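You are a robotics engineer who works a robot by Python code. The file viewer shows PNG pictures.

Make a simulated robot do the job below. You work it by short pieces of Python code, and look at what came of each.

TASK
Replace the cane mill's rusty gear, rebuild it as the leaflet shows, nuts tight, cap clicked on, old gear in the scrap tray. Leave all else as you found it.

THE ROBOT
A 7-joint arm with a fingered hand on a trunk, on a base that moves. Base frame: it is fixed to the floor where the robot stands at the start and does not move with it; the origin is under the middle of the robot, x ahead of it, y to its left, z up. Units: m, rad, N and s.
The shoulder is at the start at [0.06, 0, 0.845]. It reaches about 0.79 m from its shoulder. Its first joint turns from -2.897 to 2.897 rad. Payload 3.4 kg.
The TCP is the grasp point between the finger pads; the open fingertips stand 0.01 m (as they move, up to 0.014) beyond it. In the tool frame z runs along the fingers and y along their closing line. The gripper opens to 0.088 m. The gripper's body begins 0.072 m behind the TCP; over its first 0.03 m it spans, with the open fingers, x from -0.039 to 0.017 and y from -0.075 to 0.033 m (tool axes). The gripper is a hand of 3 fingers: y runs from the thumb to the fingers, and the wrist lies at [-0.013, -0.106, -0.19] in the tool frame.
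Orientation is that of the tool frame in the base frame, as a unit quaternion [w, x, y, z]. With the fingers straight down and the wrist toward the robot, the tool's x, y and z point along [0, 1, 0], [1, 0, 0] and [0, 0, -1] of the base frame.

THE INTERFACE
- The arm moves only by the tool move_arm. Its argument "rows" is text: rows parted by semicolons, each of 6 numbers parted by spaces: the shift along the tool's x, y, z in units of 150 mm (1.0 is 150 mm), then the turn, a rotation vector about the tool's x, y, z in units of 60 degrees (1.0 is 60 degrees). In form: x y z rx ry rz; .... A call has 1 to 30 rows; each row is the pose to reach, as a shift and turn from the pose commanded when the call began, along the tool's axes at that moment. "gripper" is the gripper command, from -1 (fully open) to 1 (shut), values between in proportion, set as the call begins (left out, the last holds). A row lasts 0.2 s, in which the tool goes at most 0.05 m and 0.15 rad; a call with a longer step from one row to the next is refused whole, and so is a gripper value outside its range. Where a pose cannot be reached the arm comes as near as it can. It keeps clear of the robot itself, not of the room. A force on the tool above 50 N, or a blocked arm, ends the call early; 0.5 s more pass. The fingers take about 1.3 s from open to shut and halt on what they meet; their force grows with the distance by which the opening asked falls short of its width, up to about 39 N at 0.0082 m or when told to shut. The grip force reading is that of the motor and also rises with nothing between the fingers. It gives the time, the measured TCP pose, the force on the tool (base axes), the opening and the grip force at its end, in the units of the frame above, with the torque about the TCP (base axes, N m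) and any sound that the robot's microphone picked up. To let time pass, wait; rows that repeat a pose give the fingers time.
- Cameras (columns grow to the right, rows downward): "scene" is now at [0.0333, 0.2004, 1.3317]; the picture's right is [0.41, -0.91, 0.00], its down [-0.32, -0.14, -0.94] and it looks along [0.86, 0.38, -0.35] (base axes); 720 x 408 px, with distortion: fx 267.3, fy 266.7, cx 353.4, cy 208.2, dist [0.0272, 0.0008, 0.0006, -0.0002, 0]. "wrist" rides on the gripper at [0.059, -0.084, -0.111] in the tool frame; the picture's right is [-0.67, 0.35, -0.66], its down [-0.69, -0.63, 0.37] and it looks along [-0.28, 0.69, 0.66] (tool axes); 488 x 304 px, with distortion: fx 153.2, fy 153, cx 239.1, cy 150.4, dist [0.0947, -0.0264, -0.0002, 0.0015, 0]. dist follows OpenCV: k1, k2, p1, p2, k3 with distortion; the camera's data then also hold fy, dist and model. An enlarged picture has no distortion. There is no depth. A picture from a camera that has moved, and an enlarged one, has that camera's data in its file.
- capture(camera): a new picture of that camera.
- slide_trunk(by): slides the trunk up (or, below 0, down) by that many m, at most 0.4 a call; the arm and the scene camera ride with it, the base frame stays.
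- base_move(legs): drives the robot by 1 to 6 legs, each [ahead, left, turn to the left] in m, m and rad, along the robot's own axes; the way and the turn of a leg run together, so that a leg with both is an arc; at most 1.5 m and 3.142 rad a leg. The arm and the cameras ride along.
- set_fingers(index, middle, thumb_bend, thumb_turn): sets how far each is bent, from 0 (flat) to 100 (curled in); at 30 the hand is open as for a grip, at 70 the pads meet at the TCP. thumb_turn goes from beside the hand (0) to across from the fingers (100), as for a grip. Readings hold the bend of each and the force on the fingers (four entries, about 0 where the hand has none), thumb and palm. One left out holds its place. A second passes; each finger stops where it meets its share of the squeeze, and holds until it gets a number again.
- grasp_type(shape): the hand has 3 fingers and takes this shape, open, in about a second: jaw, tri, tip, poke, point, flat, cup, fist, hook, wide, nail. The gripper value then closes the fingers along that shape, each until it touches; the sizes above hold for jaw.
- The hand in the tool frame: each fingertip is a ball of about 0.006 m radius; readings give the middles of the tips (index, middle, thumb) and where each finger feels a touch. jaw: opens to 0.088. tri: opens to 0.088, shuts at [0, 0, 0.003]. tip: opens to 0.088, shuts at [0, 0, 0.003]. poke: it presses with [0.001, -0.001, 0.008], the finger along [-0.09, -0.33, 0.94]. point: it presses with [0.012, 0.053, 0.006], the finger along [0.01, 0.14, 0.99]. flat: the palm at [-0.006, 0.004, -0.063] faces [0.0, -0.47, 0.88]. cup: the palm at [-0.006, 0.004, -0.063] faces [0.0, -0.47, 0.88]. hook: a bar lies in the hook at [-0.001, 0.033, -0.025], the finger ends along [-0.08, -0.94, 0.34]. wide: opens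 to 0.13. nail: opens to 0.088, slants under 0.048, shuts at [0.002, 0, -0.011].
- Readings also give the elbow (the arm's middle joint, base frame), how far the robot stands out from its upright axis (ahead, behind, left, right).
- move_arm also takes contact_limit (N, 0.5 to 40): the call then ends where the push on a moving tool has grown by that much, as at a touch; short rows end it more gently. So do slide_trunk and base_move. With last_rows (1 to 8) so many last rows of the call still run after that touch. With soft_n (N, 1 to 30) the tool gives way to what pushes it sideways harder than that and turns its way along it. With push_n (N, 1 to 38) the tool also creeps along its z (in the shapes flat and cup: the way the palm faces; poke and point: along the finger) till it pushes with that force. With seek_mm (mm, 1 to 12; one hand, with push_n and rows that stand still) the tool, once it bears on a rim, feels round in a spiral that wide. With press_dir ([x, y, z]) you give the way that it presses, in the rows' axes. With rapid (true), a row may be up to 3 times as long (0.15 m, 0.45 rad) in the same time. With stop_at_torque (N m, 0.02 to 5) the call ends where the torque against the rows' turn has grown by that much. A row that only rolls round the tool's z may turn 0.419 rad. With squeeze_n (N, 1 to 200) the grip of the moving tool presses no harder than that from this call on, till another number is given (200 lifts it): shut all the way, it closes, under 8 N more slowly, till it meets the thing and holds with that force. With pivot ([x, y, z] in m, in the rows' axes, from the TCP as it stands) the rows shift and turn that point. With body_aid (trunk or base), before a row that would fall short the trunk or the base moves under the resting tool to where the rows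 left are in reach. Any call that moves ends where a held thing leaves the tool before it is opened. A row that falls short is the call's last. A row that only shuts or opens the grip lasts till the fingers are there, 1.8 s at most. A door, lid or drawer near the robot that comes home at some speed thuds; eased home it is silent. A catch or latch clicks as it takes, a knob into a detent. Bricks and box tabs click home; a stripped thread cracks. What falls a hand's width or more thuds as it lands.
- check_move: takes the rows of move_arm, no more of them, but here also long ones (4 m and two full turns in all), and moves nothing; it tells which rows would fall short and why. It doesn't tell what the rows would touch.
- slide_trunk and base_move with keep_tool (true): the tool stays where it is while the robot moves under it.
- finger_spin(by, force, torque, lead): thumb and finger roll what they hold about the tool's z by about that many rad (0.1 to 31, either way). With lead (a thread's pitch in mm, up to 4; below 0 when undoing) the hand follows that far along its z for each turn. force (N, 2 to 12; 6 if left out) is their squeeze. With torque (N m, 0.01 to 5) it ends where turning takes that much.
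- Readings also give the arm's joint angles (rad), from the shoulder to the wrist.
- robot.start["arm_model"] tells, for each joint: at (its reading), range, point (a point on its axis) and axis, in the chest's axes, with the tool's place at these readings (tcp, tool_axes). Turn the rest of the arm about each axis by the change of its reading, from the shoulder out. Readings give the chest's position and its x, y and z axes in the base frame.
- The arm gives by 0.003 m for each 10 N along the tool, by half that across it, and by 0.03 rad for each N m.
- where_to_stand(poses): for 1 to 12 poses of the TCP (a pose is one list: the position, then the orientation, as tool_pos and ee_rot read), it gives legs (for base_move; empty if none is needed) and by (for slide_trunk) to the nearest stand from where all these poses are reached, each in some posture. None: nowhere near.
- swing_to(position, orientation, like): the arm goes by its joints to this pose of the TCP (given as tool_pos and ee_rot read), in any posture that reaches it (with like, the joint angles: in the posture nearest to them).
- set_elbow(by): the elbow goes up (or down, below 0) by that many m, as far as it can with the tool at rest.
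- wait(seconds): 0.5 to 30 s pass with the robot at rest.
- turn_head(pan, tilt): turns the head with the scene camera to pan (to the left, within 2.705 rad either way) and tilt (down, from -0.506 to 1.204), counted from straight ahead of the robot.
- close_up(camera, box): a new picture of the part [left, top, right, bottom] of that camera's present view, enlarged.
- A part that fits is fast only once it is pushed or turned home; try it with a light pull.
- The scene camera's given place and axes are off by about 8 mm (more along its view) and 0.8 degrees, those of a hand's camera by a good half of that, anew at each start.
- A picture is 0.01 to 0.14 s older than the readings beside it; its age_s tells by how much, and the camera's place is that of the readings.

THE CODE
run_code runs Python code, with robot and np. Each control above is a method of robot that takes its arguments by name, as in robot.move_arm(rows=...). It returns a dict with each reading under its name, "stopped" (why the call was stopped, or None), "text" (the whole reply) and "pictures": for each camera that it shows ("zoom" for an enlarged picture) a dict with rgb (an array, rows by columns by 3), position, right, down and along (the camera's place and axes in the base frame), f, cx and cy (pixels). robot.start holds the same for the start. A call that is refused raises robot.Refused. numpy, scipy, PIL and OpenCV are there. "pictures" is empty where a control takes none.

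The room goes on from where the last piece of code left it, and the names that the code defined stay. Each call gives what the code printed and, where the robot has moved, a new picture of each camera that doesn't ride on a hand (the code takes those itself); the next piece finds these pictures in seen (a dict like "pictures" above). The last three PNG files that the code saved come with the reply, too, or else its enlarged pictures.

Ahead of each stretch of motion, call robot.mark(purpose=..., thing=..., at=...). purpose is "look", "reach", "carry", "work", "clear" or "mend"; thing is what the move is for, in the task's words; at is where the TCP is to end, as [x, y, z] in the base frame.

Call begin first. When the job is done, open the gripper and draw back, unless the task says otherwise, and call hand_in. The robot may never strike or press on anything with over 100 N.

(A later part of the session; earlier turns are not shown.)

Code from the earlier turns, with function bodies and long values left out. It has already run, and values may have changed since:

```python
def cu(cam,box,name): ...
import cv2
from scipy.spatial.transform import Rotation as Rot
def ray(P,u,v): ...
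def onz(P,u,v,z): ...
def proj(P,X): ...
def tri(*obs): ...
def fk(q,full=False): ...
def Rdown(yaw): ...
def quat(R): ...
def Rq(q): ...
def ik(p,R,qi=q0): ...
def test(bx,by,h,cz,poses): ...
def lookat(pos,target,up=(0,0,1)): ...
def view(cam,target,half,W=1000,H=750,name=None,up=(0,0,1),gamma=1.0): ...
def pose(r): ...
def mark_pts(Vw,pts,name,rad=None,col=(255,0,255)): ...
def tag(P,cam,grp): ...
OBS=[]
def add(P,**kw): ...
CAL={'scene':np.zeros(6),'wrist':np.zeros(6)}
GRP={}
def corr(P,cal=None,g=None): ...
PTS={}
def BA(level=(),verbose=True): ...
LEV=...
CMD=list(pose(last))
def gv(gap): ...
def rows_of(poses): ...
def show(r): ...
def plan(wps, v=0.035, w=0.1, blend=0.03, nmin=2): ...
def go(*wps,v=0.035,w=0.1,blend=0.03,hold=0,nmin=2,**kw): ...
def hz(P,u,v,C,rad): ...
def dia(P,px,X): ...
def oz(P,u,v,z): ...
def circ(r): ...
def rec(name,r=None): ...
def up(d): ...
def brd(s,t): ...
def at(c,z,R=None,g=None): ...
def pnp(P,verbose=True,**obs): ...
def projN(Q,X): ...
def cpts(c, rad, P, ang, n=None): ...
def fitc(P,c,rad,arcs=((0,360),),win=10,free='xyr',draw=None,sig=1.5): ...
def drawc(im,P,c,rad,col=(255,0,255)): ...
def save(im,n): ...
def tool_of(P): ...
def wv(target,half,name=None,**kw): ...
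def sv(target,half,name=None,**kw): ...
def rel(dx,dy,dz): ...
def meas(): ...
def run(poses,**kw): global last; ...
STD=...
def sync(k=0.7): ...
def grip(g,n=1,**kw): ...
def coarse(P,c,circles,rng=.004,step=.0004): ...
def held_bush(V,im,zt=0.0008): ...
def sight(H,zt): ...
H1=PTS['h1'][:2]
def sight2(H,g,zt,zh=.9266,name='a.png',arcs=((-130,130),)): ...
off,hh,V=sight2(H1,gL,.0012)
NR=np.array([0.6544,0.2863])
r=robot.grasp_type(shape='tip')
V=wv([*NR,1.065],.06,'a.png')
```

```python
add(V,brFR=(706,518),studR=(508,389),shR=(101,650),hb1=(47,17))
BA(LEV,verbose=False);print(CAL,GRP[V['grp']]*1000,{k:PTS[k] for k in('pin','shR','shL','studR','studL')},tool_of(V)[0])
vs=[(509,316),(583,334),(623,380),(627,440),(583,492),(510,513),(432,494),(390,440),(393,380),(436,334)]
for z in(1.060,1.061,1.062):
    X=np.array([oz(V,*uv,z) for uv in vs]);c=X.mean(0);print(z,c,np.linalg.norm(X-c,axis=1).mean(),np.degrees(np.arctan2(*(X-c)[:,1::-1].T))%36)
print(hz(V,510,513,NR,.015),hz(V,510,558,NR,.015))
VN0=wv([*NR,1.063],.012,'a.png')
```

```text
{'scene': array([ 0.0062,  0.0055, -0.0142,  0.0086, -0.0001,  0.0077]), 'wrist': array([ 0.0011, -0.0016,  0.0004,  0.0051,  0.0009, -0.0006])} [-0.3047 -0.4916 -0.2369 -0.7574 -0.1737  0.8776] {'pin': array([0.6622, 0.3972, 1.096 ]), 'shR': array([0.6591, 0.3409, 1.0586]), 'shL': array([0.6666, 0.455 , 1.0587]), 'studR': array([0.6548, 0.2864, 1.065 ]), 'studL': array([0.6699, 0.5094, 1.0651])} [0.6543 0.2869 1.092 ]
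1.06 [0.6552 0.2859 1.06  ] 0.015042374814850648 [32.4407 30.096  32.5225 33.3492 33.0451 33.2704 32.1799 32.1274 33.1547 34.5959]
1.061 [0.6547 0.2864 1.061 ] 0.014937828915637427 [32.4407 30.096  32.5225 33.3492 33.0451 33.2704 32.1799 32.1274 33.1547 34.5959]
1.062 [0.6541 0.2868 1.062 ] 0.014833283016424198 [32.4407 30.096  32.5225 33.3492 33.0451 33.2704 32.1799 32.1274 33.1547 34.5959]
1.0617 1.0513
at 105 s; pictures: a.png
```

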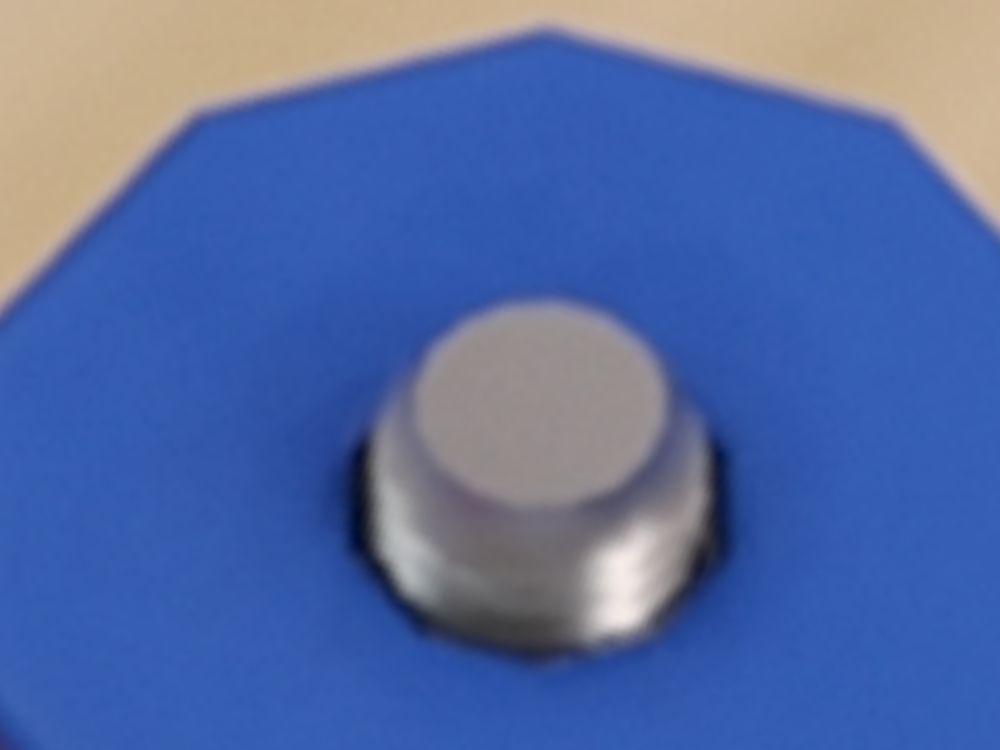

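```python
NR=np.array([0.6547,0.2863]);NL=np.array([0.6697,0.5093])
sync(.4)
r=go(at(NR,1.0592,g=(0,0)),v=0.012,gripper=gv(0.042),squeeze_n=200)
print(r['fingertips'])
robot.mark(purpose='work',thing='right nut: unscrew it',at=[*NR,1.075])
r=robot.finger_spin(by=-6.28,force=8,lead=-2.0);last=r;print(r['text']);print(meas()[0])
V=wv([*NR,1.06],.04,'a.png')
Vs=sv([*NR,1.06],.05,'b.png')
```

```text
t=106.4 p=[0.654  0.2854 1.0578] d=[-0.7 -0.9 -1.4]mm [-4. -3.  0.]mrad F=[0.2, 0.0, 0.0] T=[-0.02, 0.0, 0.04] gap=0.0404 gf=0.0 ff=[0.0, 0.0, 0.0, 0.0, 0.0, 0.0]
[[-0.0002, 0.0271, 0.0041], [-0.0066, -0.0031, -0.0385], [-0.0003, -0.0265, 0.003]]
time_s: 141.4
tool_pos: [0.654, 0.2859, 1.0625]
ee_rot: [0.002, 0.733, 0.681, -0.001]
force: [0.5, 0.1, 0.4]
mean force: [0.08, -0.05, -0.17]
ft_torque: [-0.02, -0.02, -0.01]
finger_gap: 0.0348
gripper_force: 0.0
shape: tip
bend: [54.0, 93.0, 55.0, 100.0]
finger forces: [0.1, 0.0, 0.1, 0.0, 0.0, 0.0]
fingertips: [[0.0001, 0.0225, 0.0029], [-0.0082, -0.0031, -0.0399], [0.0002, -0.0245, 0.0023]]
joint angles: [0.11, -0.166, -0.089, 1.864, -0.087, 0.798, 0.108]
elbow: [0.2369, 0.2811, 1.2563]
trunk travel left (down, up): [-0.468, 0.122]
robot x, y, heading: [0.1883, 0.273, 0.2]
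stands out: [0.506, 0.28, 0.275, 0.269]
chest position: [0.185, 0.2727, 0.9956]
chest axes: [[0.9797, 0.2003, 0.0005], [-0.2003, 0.9797, -0.0004], [-0.0006, 0.0003, 1.0]]
head pan, tilt: [-0.349, 0.719]
fingers rolled: -6.283
strokes: 4
[0.6546 0.2855 1.0611]
at 141 s; pictures: scene, a.png, b.png
```

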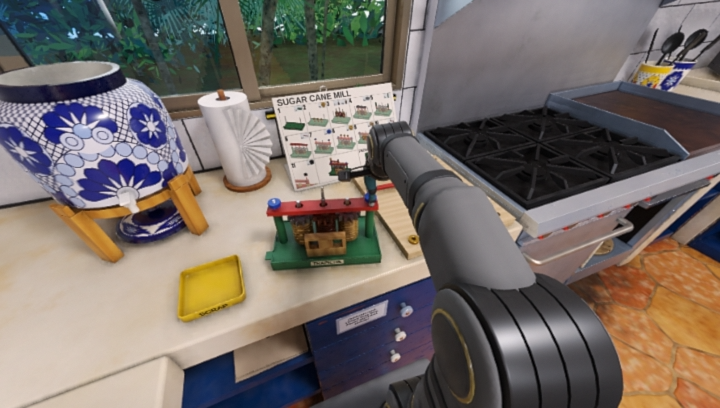

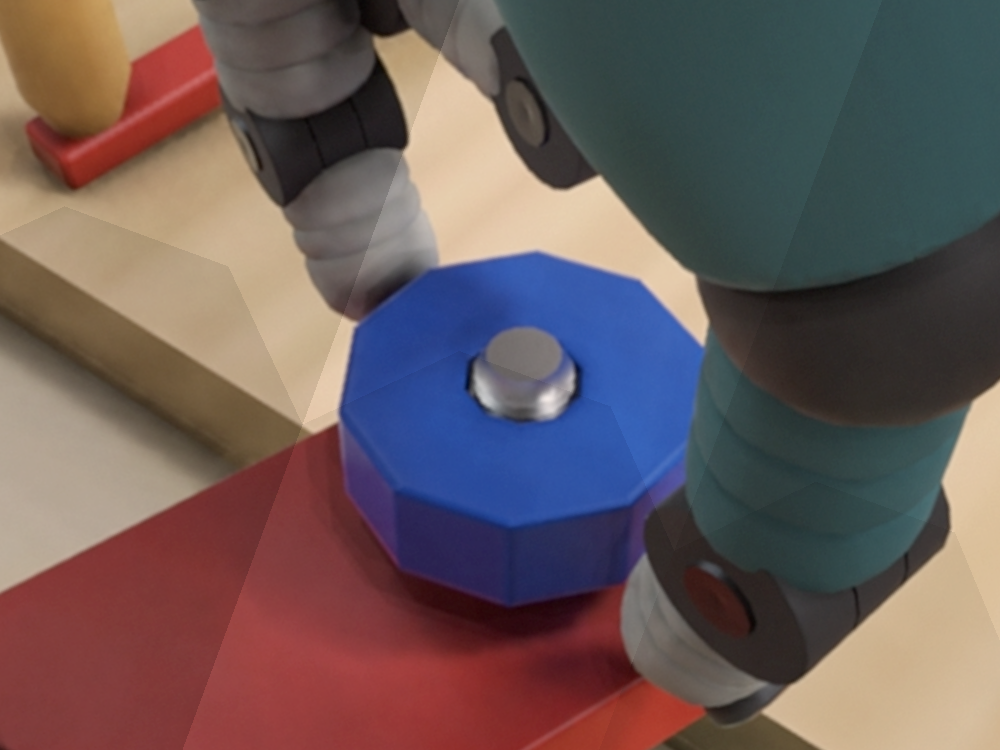

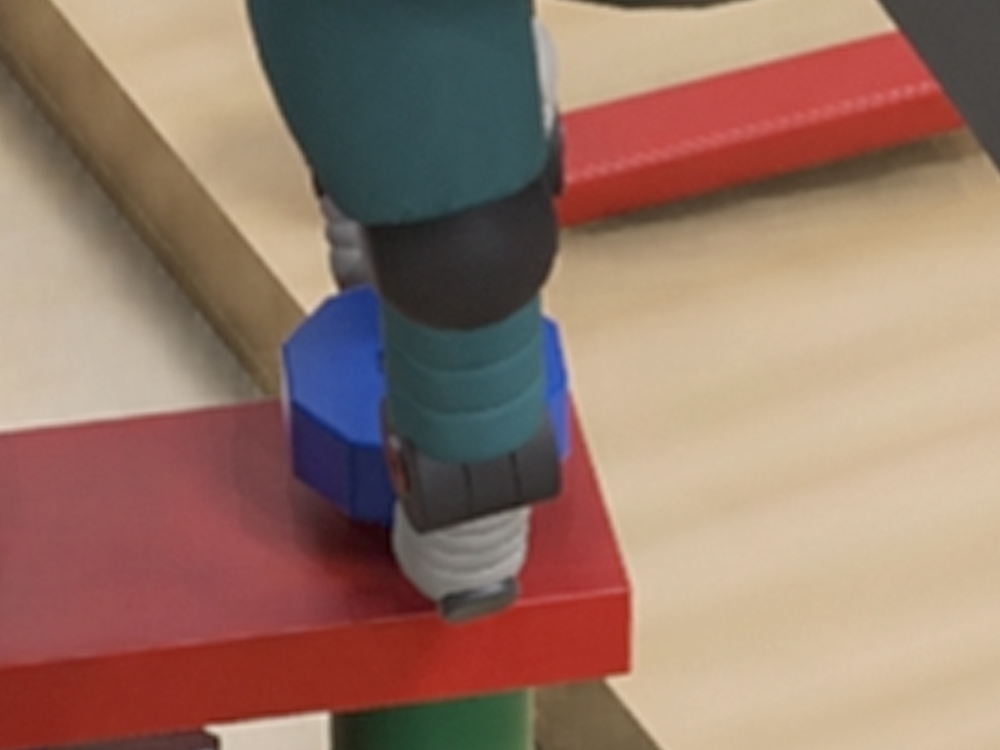

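```python
def nut_rise(V,stud_uv,vs,N):
    # heights relative to the stud's top, from one picture
    Q=corr(V);S=onz(Q,*stud_uv,1.065);best=None
    for z in np.arange(1.055,1.085,.0001):
        X=np.array([onz(Q,*uv,z) for uv in vs]);rr=np.linalg.norm((X-S)[:,:2],axis=1);e=rr.std()
        if best is None or e<best[0]:best=(e,z,rr.mean(),np.degrees(np.arctan2(*(X-S)[:,1::-1].T))%36)
    print('stud',S,'nut top z',round(best[1],4),'r',round(best[2],4),'std',round(best[0],5),'phase',best[3].round(1))
nut_rise(V,(523,352),[(538,251),(639,279),(632,505),(510,526),(397,490),(339,411),(356,325),(431,267)],NR)
Vold=[o[0] for o in OBS if o[1]=='studR'][-1]
nut_rise(Vold,(508,389),vs,NR)
```

```text
stud [0.655 0.286 1.065] nut top z 1.0619 r 0.0149 std 0.00012 phase [27.8 28.5 29.4 29.2 29.2 28.5 27.3 27.9]
stud [0.6549 0.2863 1.065 ] nut top z 1.0608 r 0.015 std 0.00013 phase [32.1 29.7 32.2 33.2 33.2 33.6 32.6 32.5 33.3 34.5]
at 141 s; pictures: none, as the robot has not moved
```

```python
import time
t0=time.time()
r=robot.finger_spin(by=-18.85,force=8,lead=-1.15);last=r;print(r['text']);print(meas()[0],time.time()-t0)
V=wv([*NR,1.063],.04,'a.png')
Vs=sv([*NR,1.063],.05,'b.png')
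```

```text
time_s: 204.6
tool_pos: [0.6561, 0.2851, 1.065]
ee_rot: [0.005, -0.046, 0.999, -0.004]
force: [-0.3, -0.8, 0.4]
mean force: [-0.31, 0.13, 0.18]
ft_torque: [-0.01, -0.01, -0.02]
finger_gap: 0.0363
gripper_force: 0.1
shape: tip
bend: [53.0, 93.0, 54.0, 100.0]
finger forces: [0.0, 0.0, 0.0, 0.0, 0.1, 0.0]
fingertips: [[-0.0002, 0.0246, 0.0022], [-0.0059, -0.0029, -0.0394], [0.0, -0.0247, 0.0026]]
joint angles: [0.215, 0.415, -0.321, 1.168, 0.73, 1.803, -1.901]
elbow: [0.3805, 0.271, 1.2212]
trunk travel left (down, up): [-0.468, 0.122]
robot x, y, heading: [0.1883, 0.273, 0.2]
stands out: [0.514, 0.28, 0.275, 0.269]
chest position: [0.1854, 0.2726, 0.9956]
chest axes: [[0.9797, 0.2003, 0.0002], [-0.2003, 0.9797, -0.0003], [-0.0002, 0.0002, 1.0]]
head pan, tilt: [-0.349, 0.719]
fingers rolled: -14.312
strokes: 6
[0.6554 0.2845 1.0644] 152.99094438552856
at 205 s; pictures: scene, a.png, b.png
```

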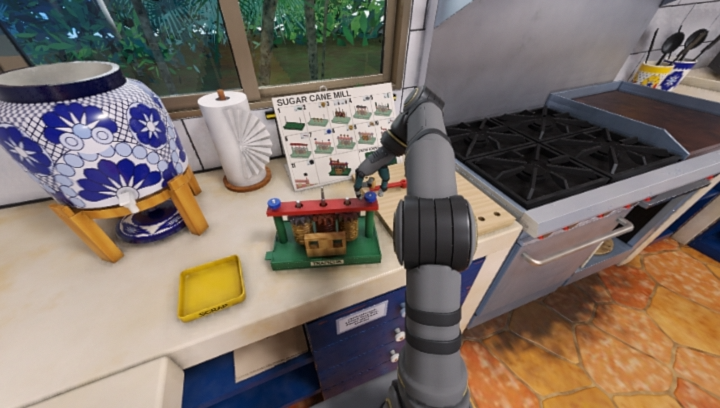

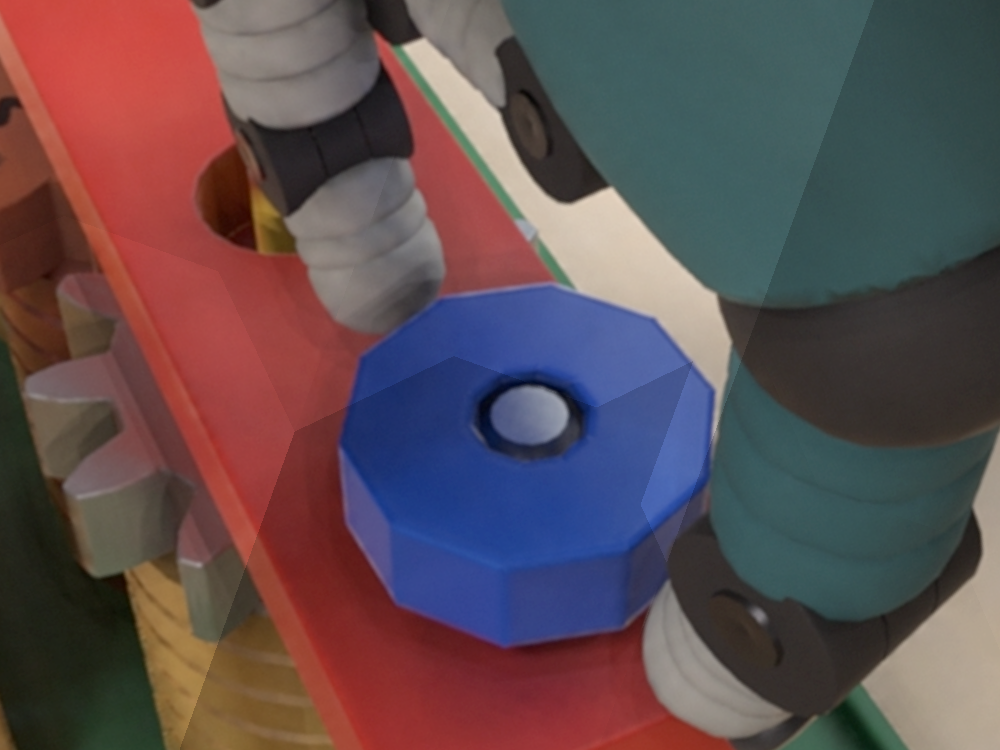

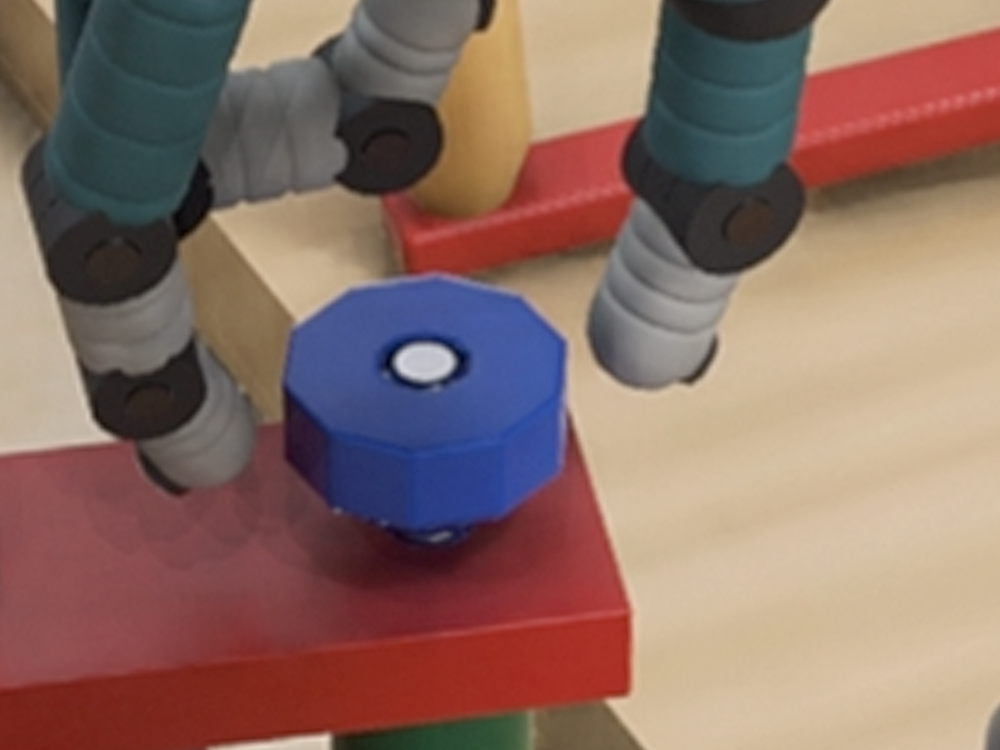

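```python
TURN={'R':-6.283-14.312}
def spin(name,**kw):
    global last
    t0=time.time();r=robot.finger_spin(**kw);last=r;TURN[name]=TURN.get(name,0)+r['fingers rolled']
    p,R=meas();yaw=np.arctan2(R[1,1],R[0,1])
    print(f"t={r['time_s']} p={p} yaw={yaw:.3f} F={r.get('mean force',r['force'])} gap={r['finger_gap']} gf={r['gripper_force']} total turns={TURN[name]/2/np.pi:.2f} real={time.time()-t0:.0f}s stop={r['stopped']}")
    for k,v in r.items():
        if k not in STD and not k.startswith('stopped'):print('   ',k,v)
    extra=[l for l in r['text'].split('\n') if l.split(':')[0] not in r]
    if extra: print('   TEXT',extra)
    return r
r=spin('R',by=-31,force=8,lead=-1.25)
V=wv([*NR,1.066],.04,'a.png')
Vs=sv([*NR,1.066],.05,'b.png')
```

```text
t=266.6 p=[0.6639 0.3005 1.0723] yaw=-0.625 F=[0.0, 1.0, -0.5] gap=0.0002 gf=17.9 total turns=-4.56 real=149s stop=it has come off its thread and is still held
    fingers rolled -8.081
    strokes 6
at 267 s; pictures: scene, a.png, b.png
```

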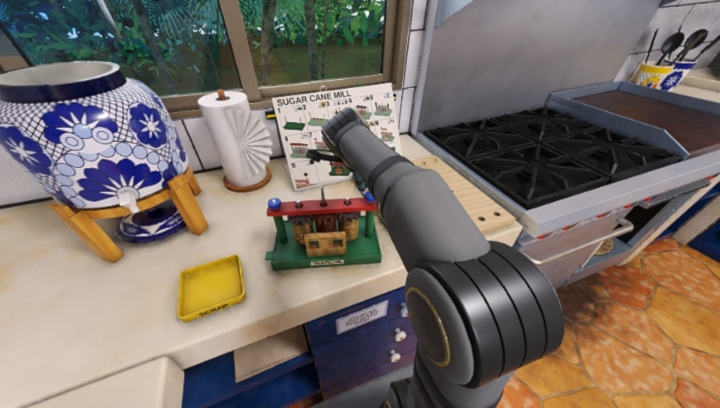

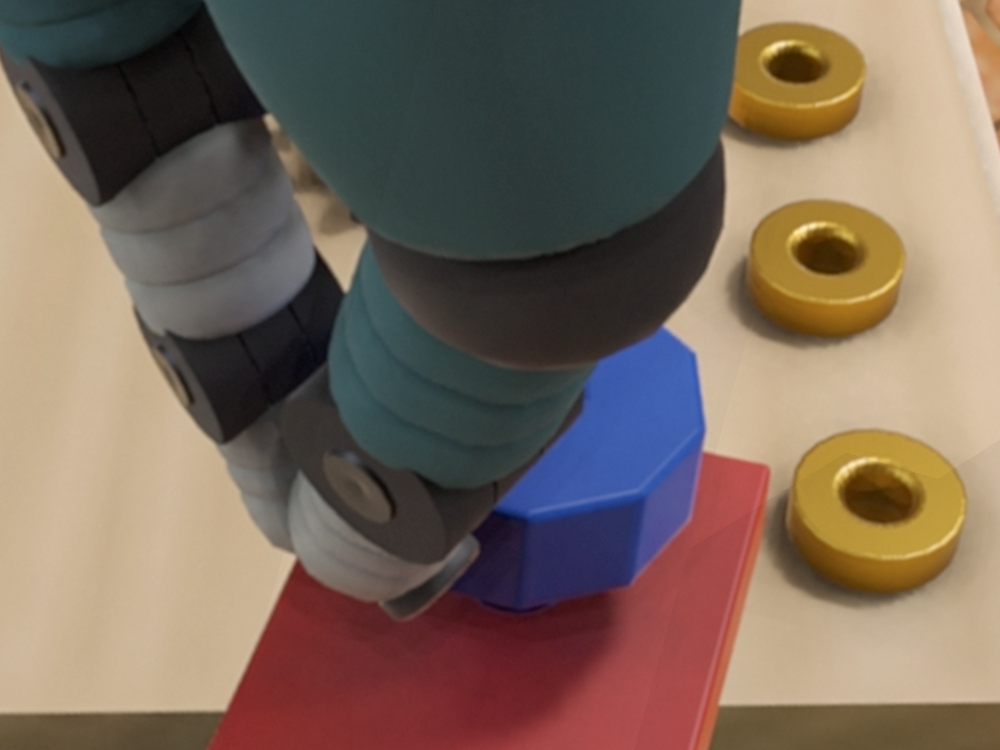

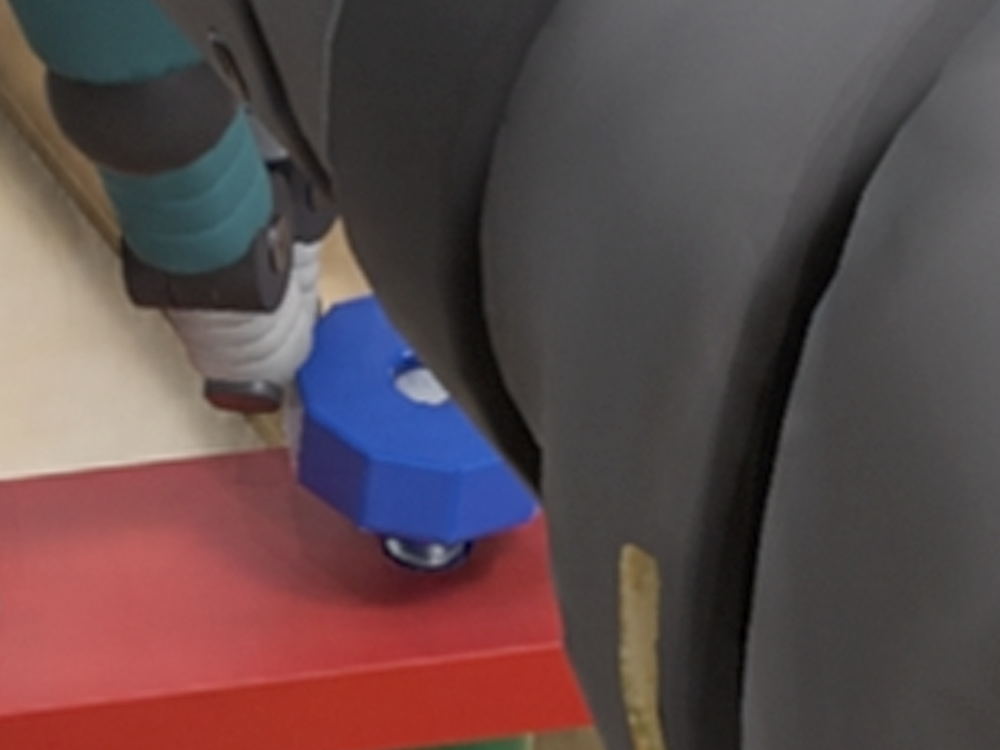

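```python
print(last['text'])
Vs=sv([.668,.407,1.0],.16,W=1200,H=900)
mark_pts(corr(Vs),[PTS[k] for k in('brFL','brFR','pin','studL','shL','shR','rimFL','rimFR','fpFL','fpFR','fpBL','fpBR','sp1')],'a.png')
```

```text
time_s: 266.6
tool_pos: [0.6631, 0.3009, 1.0724]
ee_rot: [-0.003, 0.891, 0.454, 0.0]
force: [0.0, 1.0, -0.5]
ft_torque: [0.02, 0.01, 0.03]
finger_gap: 0.0002
gripper_force: 17.9
shape: tip
bend: [70.0, 100.0, 70.0, 100.0]
finger forces: [0.1, 0.0, 0.1, 0.0, 0.0, 0.0]
fingertips: [[0.0014, 0.0017, 0.003], [-0.0073, -0.0024, -0.0493], [0.0015, -0.003, 0.0021]]
joint angles: [0.161, -0.051, 0.15, 1.71, -0.511, 1.068, 0.976]
elbow: [0.2612, 0.2924, 1.2559]
trunk travel left (down, up): [-0.468, 0.122]
robot x, y, heading: [0.1883, 0.273, 0.2]
stands out: [0.509, 0.28, 0.275, 0.269]
chest position: [0.1851, 0.273, 0.9956]
chest axes: [[0.9797, 0.2003, 0.0003], [-0.2003, 0.9797, -0.0007], [-0.0005, 0.0006, 1.0]]
head pan, tilt: [-0.349, 0.719]
fingers rolled: -8.081
strokes: 6
stopped: it has come off its thread and is still held
at 267 s; pictures: a.png
```

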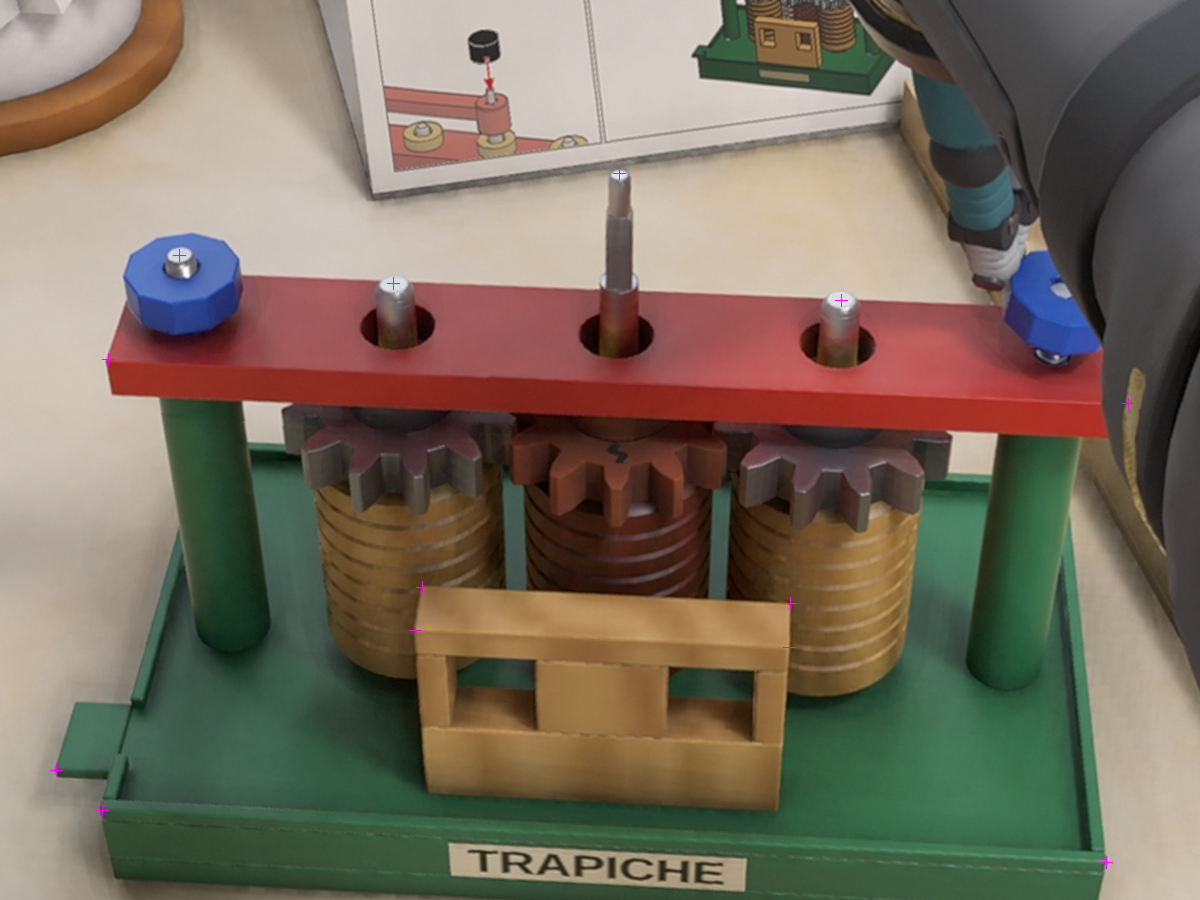

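```python
pm,Rm=meas();CMD[0]=pm;y=np.arctan2(Rm[1,1],Rm[0,1])
CMD[1]=Rot.from_rotvec(0.5*Rot.from_matrix(Rm@Rdown(y).T).as_rotvec()).as_matrix()@Rdown(y)
robot.mark(purpose='mend',thing='right nut: grip it anew after the pinch slid off',at=[*NR,1.065])
r=go(rel(.001,.002,.02),([*NR,1.097],Rdown(-1.25)),v=0.02,w=0.12,blend=.01,gripper=gv(0.01))
r=robot.grasp_type(shape='jaw');last=r
V=wv([*NR,1.066],.05,'a.png')
print(robot.check_move(rows='0 0 0.2 0 0 0; 0 0 0.2 0 0 -1; 0 0 0.2 0 0 -2; 0 0 0.2 0 0 -2.85')['text'])
print(r['joint angles'])
```

```text
t=269.0 p=[0.6541 0.2844 1.098 ] d=[-0.6 -1.9  1. ]mm [ 3.  1. -1.]mrad F=[0.6, 0.2, 1.2] T=[-0.03, -0.02, 0.03] gap=0.008 gf=0.1 ff=[0.0, 0.1, 0.0, 0.0, 0.0, 0.0]
every row is in reach
fingertips at the last pose, as now bent (base frame): [[0.641, 0.332, 1.065], [0.654, 0.336, 1.065], [0.662, 0.236, 1.066]]
[0.105, 0.127, 0.178, 1.429, -0.667, 1.555, 1.524]
at 272 s; pictures: scene, a.png
```

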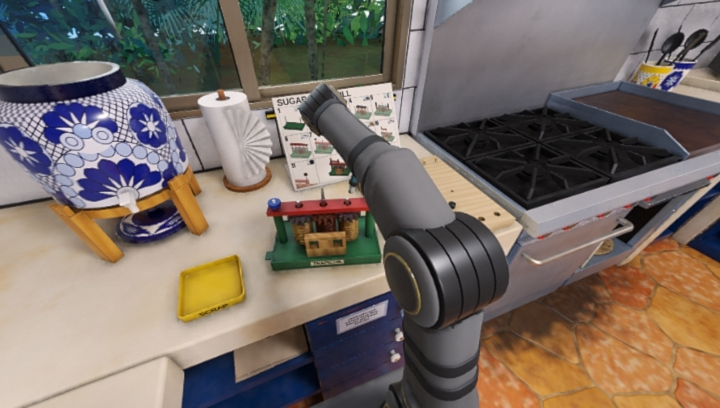

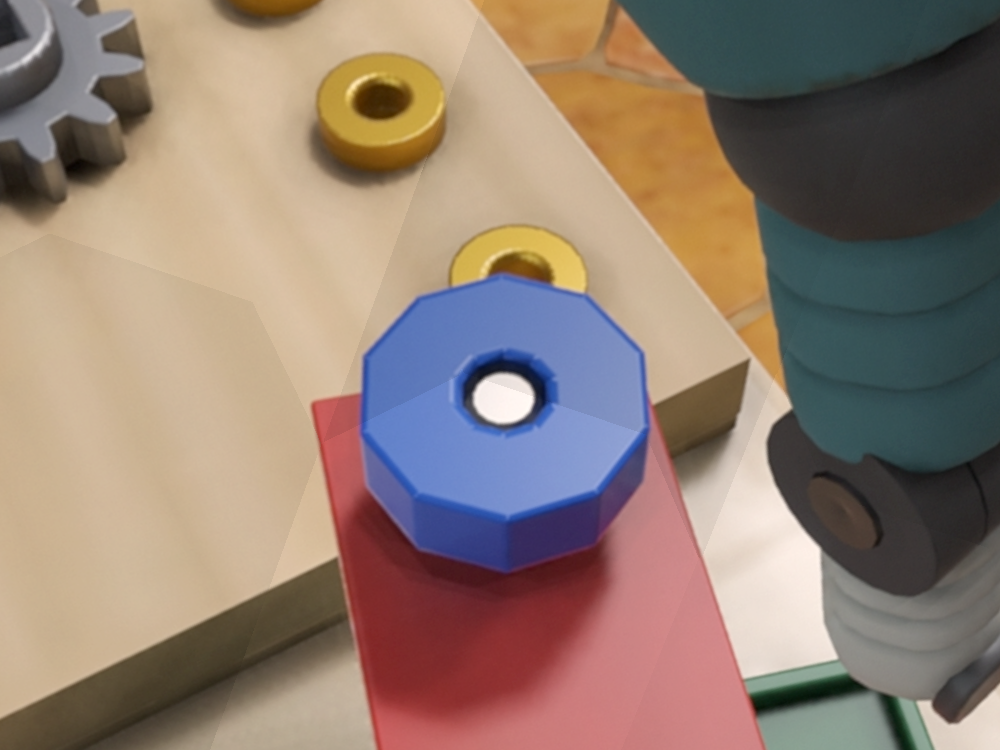

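```python
add(V,studR=(503,399),brBR=(312,402),bdFL=(749,358),bdFLb=(736,423))
BA(LEV,verbose=False);print(CAL,GRP[V['grp']]*1000,{k:PTS[k] for k in('pin','studR','studL')},tool_of(V)[0])
nut_rise(V,(503,399),[(503,273),(587,294),(643,352),(647,430),(597,494),(508,519),(416,497),(361,430),(364,354),(419,296)],NR)
```

```text
{'scene': array([ 0.0061,  0.0055, -0.014 ,  0.0085,  0.0007,  0.0073]), 'wrist': array([ 0.0012, -0.0013,  0.0008,  0.0046,  0.0015, -0.0008])} [-0.5714  0.4073 -0.0693  0.3379  0.6938 -0.6899] {'pin': array([0.6625, 0.3968, 1.0957]), 'studR': array([0.655 , 0.286 , 1.0649]), 'studL': array([0.67  , 0.509 , 1.0649])} [0.6534 0.2852 1.0977]
stud [0.655  0.2861 1.065 ] nut top z 1.0665 r 0.0149 std 0.0001 phase [1.5 1.9 2.  1.  2.2 3.3 3.6 2.2 1.8 1.7]
at 272 s; pictures: none, as the robot has not moved
```

```python
PITCH=.00125
def yaw_of(R): return np.arctan2(R[1,1],R[0,1])
def prof(total,mx):
    n=2
    while True:
        t=(np.arange(n)+.5)/n;v=np.minimum(1,np.minimum(t,1-t)*n/2.5+.15);v/=v.sum()
        if v.max()*abs(total)<=mx:return np.cumsum(v)
        n+=1
def Rz(a): return Rot.from_euler('z',a).as_matrix()
def turn(d,dz=0,mx=.145,extra=(),**kw):
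    p0,R0=CMD[0].copy(),CMD[1]
    ps=[(p0+[0,0,dz*s],Rz(d*s)@R0) for s in prof(d,mx)]
    for e in extra: ps.append((p0+[0,0,dz+e],Rz(d)@R0))
    return run(ps,**kw)
def back(d,dz=0,gap=.040):
    p1,R0=CMD[0]+[0,0,dz],CMD[1]
    ps=[(p1,R0)]*3+[(p1,Rz(d*s)@R0) for s in prof(d,.34)]
    return run(ps,gripper=gv(gap))
NR=np.array([0.6548,0.2861])
sync(.6)
robot.mark(purpose='work',thing='right nut: unscrew it',at=[*NR,1.079])
r=go(([*NR,1.0645],CMD[1]),v=0.012,gripper=gv(0.040))
r=grip(1,squeeze_n=10)
r=turn(2.95,dz=PITCH*2.95/2/np.pi,extra=(.0015,.0015,.0015),stop_at_torque=0.4)
TURN['R']-=2.95
V=wv([*NR,1.066],.04,'a.png')
Vs=sv([*NR,1.066],.05,'b.png')
```

```text
t=275.7 p=[0.6549 0.2876 1.0641] d=[ 0.1  1.5 -0.4]mm [ 2. -0.  2.]mrad F=[0.3, -0.9, 0.2] T=[0.0, 0.01, -0.01] gap=0.0351 gf=0.1 ff=[0.0, 0.0, 0.1, 0.0, 0.0, 0.1]
t=277.2 p=[0.6549 0.2872 1.0639] d=[ 0.1  1.1 -0.6]mm [ 2. -0.  2.]mrad F=[0.41, -0.87, 0.36] T=[0.02, -0.02, -0.04] gap=0.0241 gf=10.0 ff=[7.2, 2.3, 0.1, 0.0, 8.6, 0.0]
    touch [[0.0048, 0.0148, 0.0027], [-0.0069, 0.0135, 0.0028], [-0.0004, -0.0135, 0.002]]
t=282.5 p=[0.6551 0.2861 1.0656] d=[ 0.3 -0.  -1. ]mm [ 4.  5. -2.]mrad F=[0.13, -2.15, -0.51] T=[-0.02, 0.01, -0.01] gap=0.0232 gf=10.2 ff=[6.5, 1.8, 0.1, 0.0, 9.8, 0.1]
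    touch [[0.0045, 0.0141, 0.0046], [-0.0078, 0.0119, 0.0036], [0.0015, -0.0144, 0.0026]]
at 283 s; pictures: scene, a.png, b.png
```

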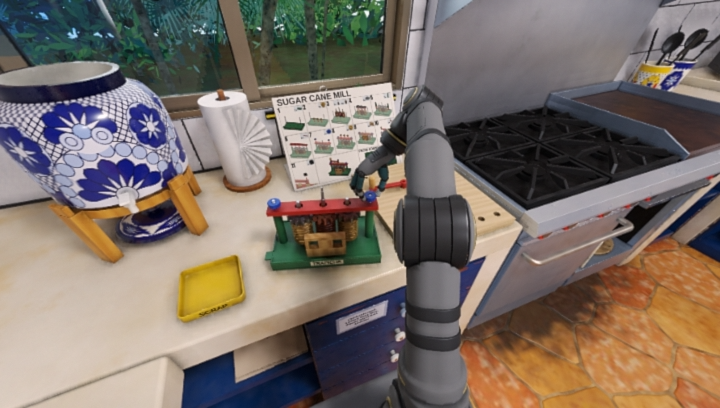

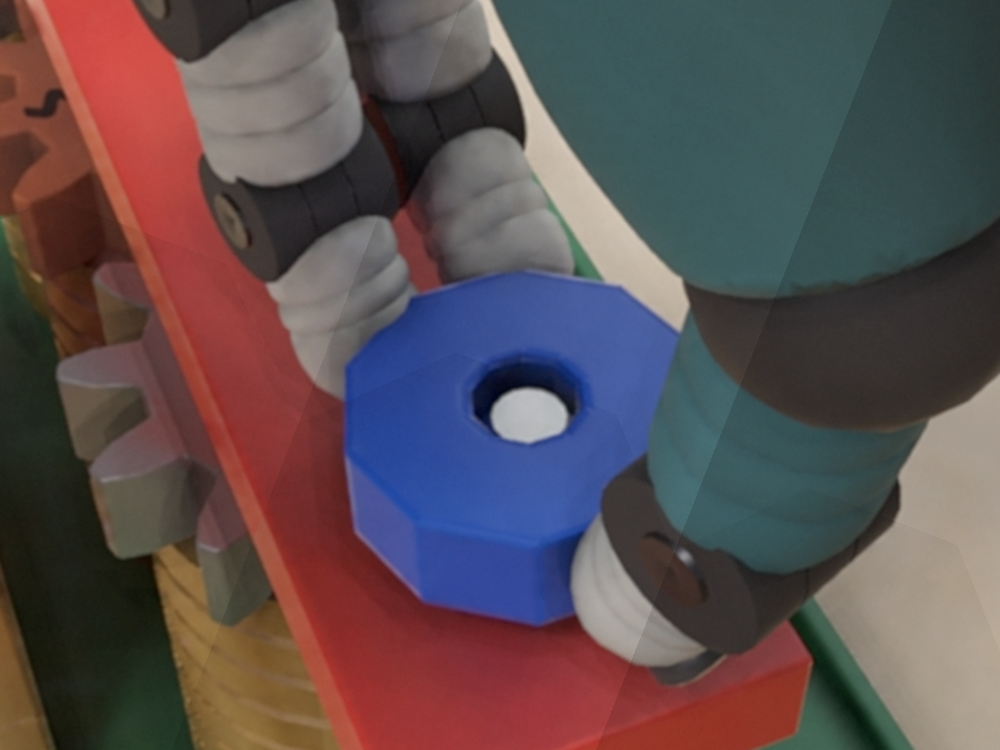

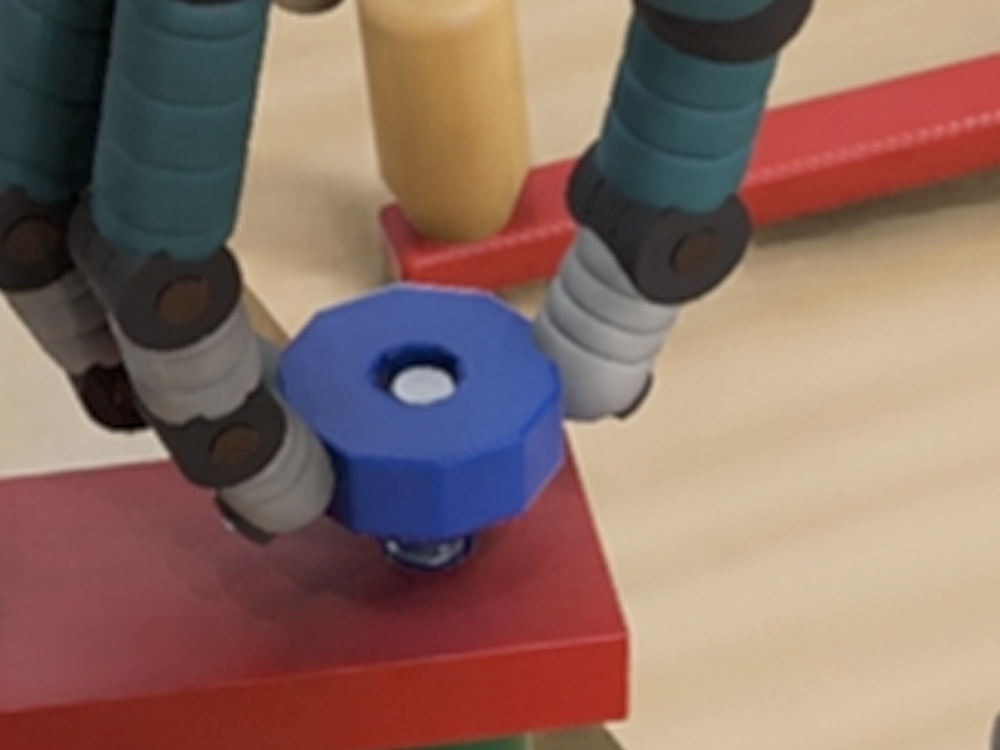

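```python
def nutz(N,Vs=None,name=None):
    if Vs is None: Vs=sv([*N,1.066],.05,name)
    a=Vs['rgb'].astype(int);Q=corr(Vs);u=int(proj(Q,[*N,1.066])[0])
    m=((a[...,2]-a[...,0]>35)&(a[...,2]-a[...,1]>25)).astype('u1');m=cv2.morphologyEx(m,cv2.MORPH_OPEN,np.ones((15,15),'u1'))
    tops=[];bots=[]
    for c in list(range(u-70,u-50,4))+list(range(u+50,u+70,4)):
        w=np.nonzero(m[:,c])[0]
        if len(w):tops.append(w.min());bots.append(w.max())
    if not tops: return None
    zc=hz(Vs,u,(np.mean(tops)+np.mean(bots))/2,N,0)
    red=(a[...,0]-a[...,1]>45)&(a[...,0]-a[...,2]>45)&(a[...,1]<90)
    vb=np.median([np.nonzero(red[:,c])[0].max() for c in range(u-20,u+20,4) if red[:,c].any()])
    zb=hz(Vs,u,vb,N,.0187)
    return zc+.005-(zb-1.0335)
z=nutz(NR,Vs);print(z)
Z0R=z-PITCH*(-TURN['R'])/2/np.pi;print('Z0',Z0R)
def undo(name,N,Z0,nmax,span=2.95,pull=.002,prev=.002):
    for i in range(nmax):
        back(-span,dz=-prev);prev=pull
        r=grip(1,squeeze_n=10)
        if not 0.02<r['finger_gap']<0.029: print('odd grip');return 'odd'
        r=turn(span,dz=PITCH*span/2/np.pi,extra=(pull,pull),stop_at_torque=0.4)
        TURN[name]-=span
        if r['stopped']:return 'stopped'
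        z=nutz(N,name='b.png');ex=Z0+PITCH*(-TURN[name])/2/np.pi
        print('### turns',round(-TURN[name]/2/np.pi,2),'top',z,'expected',round(ex,4))
        if z is None or abs(z-ex)>.0009:return 'deviates'
    return 'on'
print(undo('R',NR,Z0R,4,prev=.0015))
```

```text
1.0674000000000001
Z0 1.0611082072122198
t=285.9 p=[0.6557 0.2852 1.0641] d=[ 0.9 -0.9 -1. ]mm [-0. -3. -0.]mrad F=[-0.3, 0.3, 0.6] T=[0.02, -0.02, -0.01] gap=0.0393 gf=0.1 ff=[0.0, 0.1, 0.0, 0.0, 0.0, 0.1]
t=287.6 p=[0.6557 0.2852 1.0641] d=[ 0.9 -0.9 -1. ]mm [-0. -3.  0.]mrad F=[0.14, -0.12, -0.05] T=[-0.01, 0.0, -0.04] gap=0.0246 gf=7.0 ff=[4.3, 2.3, 0.0, 0.0, 5.8, 0.1]
    touch [[0.0033, 0.0149, 0.0025], [-0.0079, 0.0135, 0.0032], [-0.0003, -0.0135, 0.0021]]
t=293.5 p=[0.6544 0.285  1.0673] d=[-0.4 -1.1 -0.3]mm [ 3.  0. -3.]mrad F=[1.4, -0.7, -0.8] T=[0.01, -0.05, -0.01] gap=0.0246 gf=7.5 ff=[3.5, 2.7, 0.0, 0.0, 6.2, 0.0]
    touch [[0.0031, 0.0151, 0.003], [-0.0063, 0.0127, 0.0033], [-0.0002, -0.0147, 0.0023]]
### turns 5.5 top 1.0691 expected 1.068
deviates
at 294 s; pictures: scene, b.png
```

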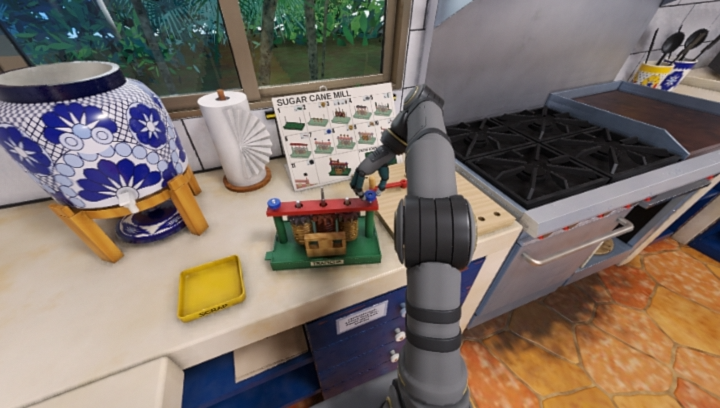

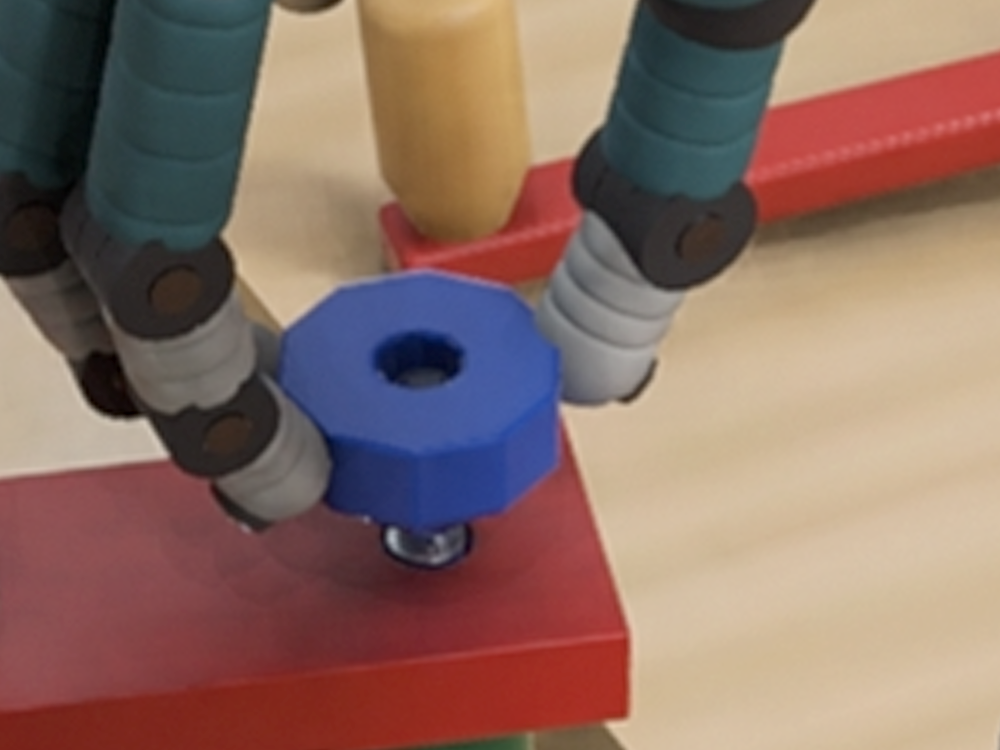

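```python
r=go(up(0.004),v=0.003,contact_limit=4)
print(nutz(NR,name='b.png'))
V=wv([*NR,1.068],.04,'a.png')
```

```text
t=294.5 p=[0.654  0.2859 1.0716] d=[-0.8 -0.2 -0. ]mm [ 4. -0. -1.]mrad F=[0.6, -0.8, -0.1] T=[-0.01, -0.03, -0.01] gap=0.0229 gf=7.5 ff=[3.7, 2.4, 0.0, 0.1, 5.9, 0.0]
    touch [[0.0025, 0.0137, 0.0025], [-0.0071, 0.0133, 0.0024], [-0.0014, -0.0148, 0.002]]
1.0722
at 294 s; pictures: scene, b.png, a.png
```

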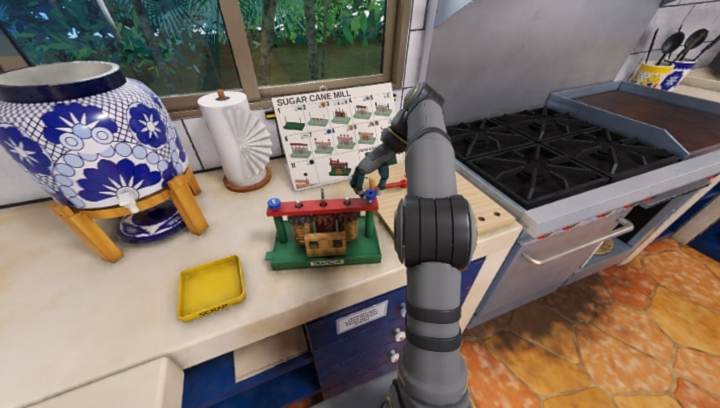

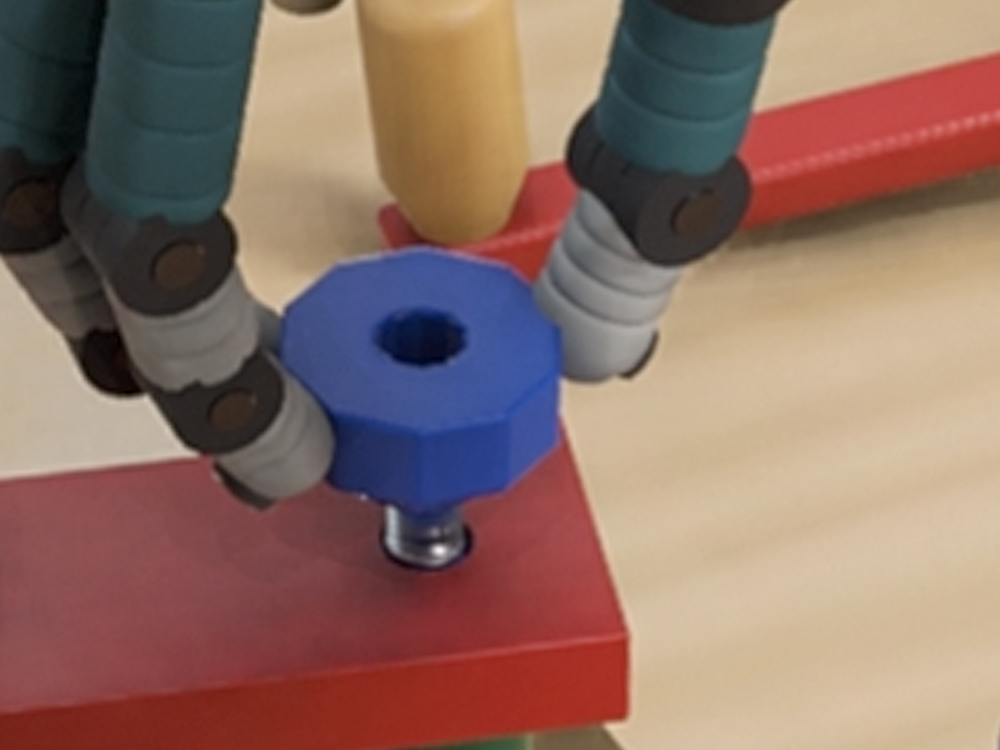

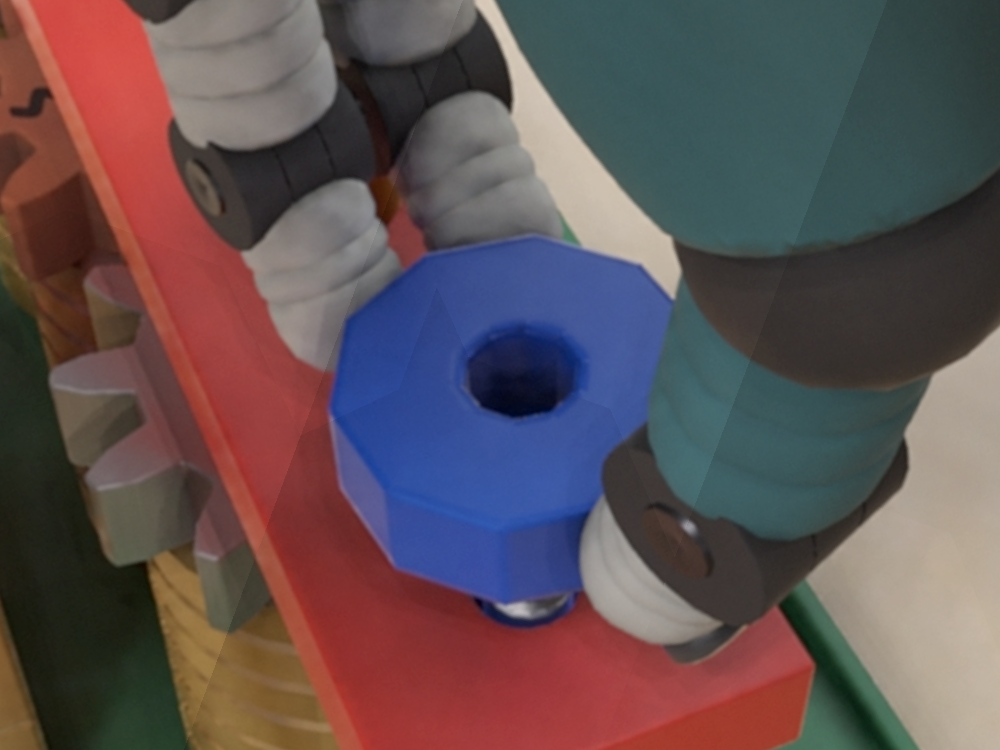

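```python
P_n1=np.array([0.742,0.195]);P_n2=np.array([0.690,0.165]);RN=Rdown(0.8)
robot.mark(purpose='carry',thing='right nut to the parts board',at=[*P_n1,0.942])
r=go(up(0.024),v=0.008,contact_limit=5)
Vs=sv([*NR,1.07],.05,'b.png')
r=go(([0.69,0.235,1.10],Rdown(1.35)),([*P_n1,1.02],RN),([*P_n1,0.953],RN),v=0.03,blend=.03)
r=go(up(-0.017),v=0.004,contact_limit=3)
rec('nutR_park')
V=wv([*P_n1,.937],.04,'a.png')
```

```text
t=296.0 p=[0.6537 0.2857 1.0952] d=[-1.1 -0.4 -0.5]mm [ 4.  1. -1.]mrad F=[0.2, -0.5, 0.0] T=[0.01, -0.01, -0.01] gap=0.0229 gf=7.0 ff=[4.4, 2.5, 0.0, 0.0, 6.0, 0.0]
    touch [[0.0032, 0.0134, 0.003], [-0.0066, 0.0129, 0.0025], [0.0002, -0.0153, 0.0018]]
t=299.4 p=[0.7406 0.1945 0.9537] d=[-1.4 -0.5  0.7]mm [ 5. -4.  1.]mrad F=[0.1, 0.0, -0.8] T=[-0.01, 0.0, -0.01] gap=0.0241 gf=7.1 ff=[4.8, 3.0, 0.0, 0.0, 5.7, 0.1]
    touch [[0.0024, 0.0136, 0.0029], [-0.0064, 0.0135, 0.0034], [-0.0001, -0.0143, 0.001]]
t=301.3 p=[0.7418 0.1937 0.9399] d=[-0.2 -1.3  0. ]mm [ 7. -6.  1.]mrad F=[0.0, 0.3, 1.9] T=[-0.04, 0.0, -0.02] gap=0.0238 gf=8.7 ff=[5.2, 2.9, 0.0, 0.1, 7.2, 0.0]
   STOP stopped in row 6: the force on the tool changed by as much as was asked; the commanded pose now lies on the row's line, as far along as the tool got
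    touch [[0.0035, 0.0131, 0.0028], [-0.0064, 0.0125, 0.0033], [-0.0017, -0.0136, 0.0015]]
nutR_park centre in tool [-0.0007  0.0001] rad 0.0137 world [0.7417 0.1941 0.9376]
at 301 s; pictures: scene, b.png, a.png
```

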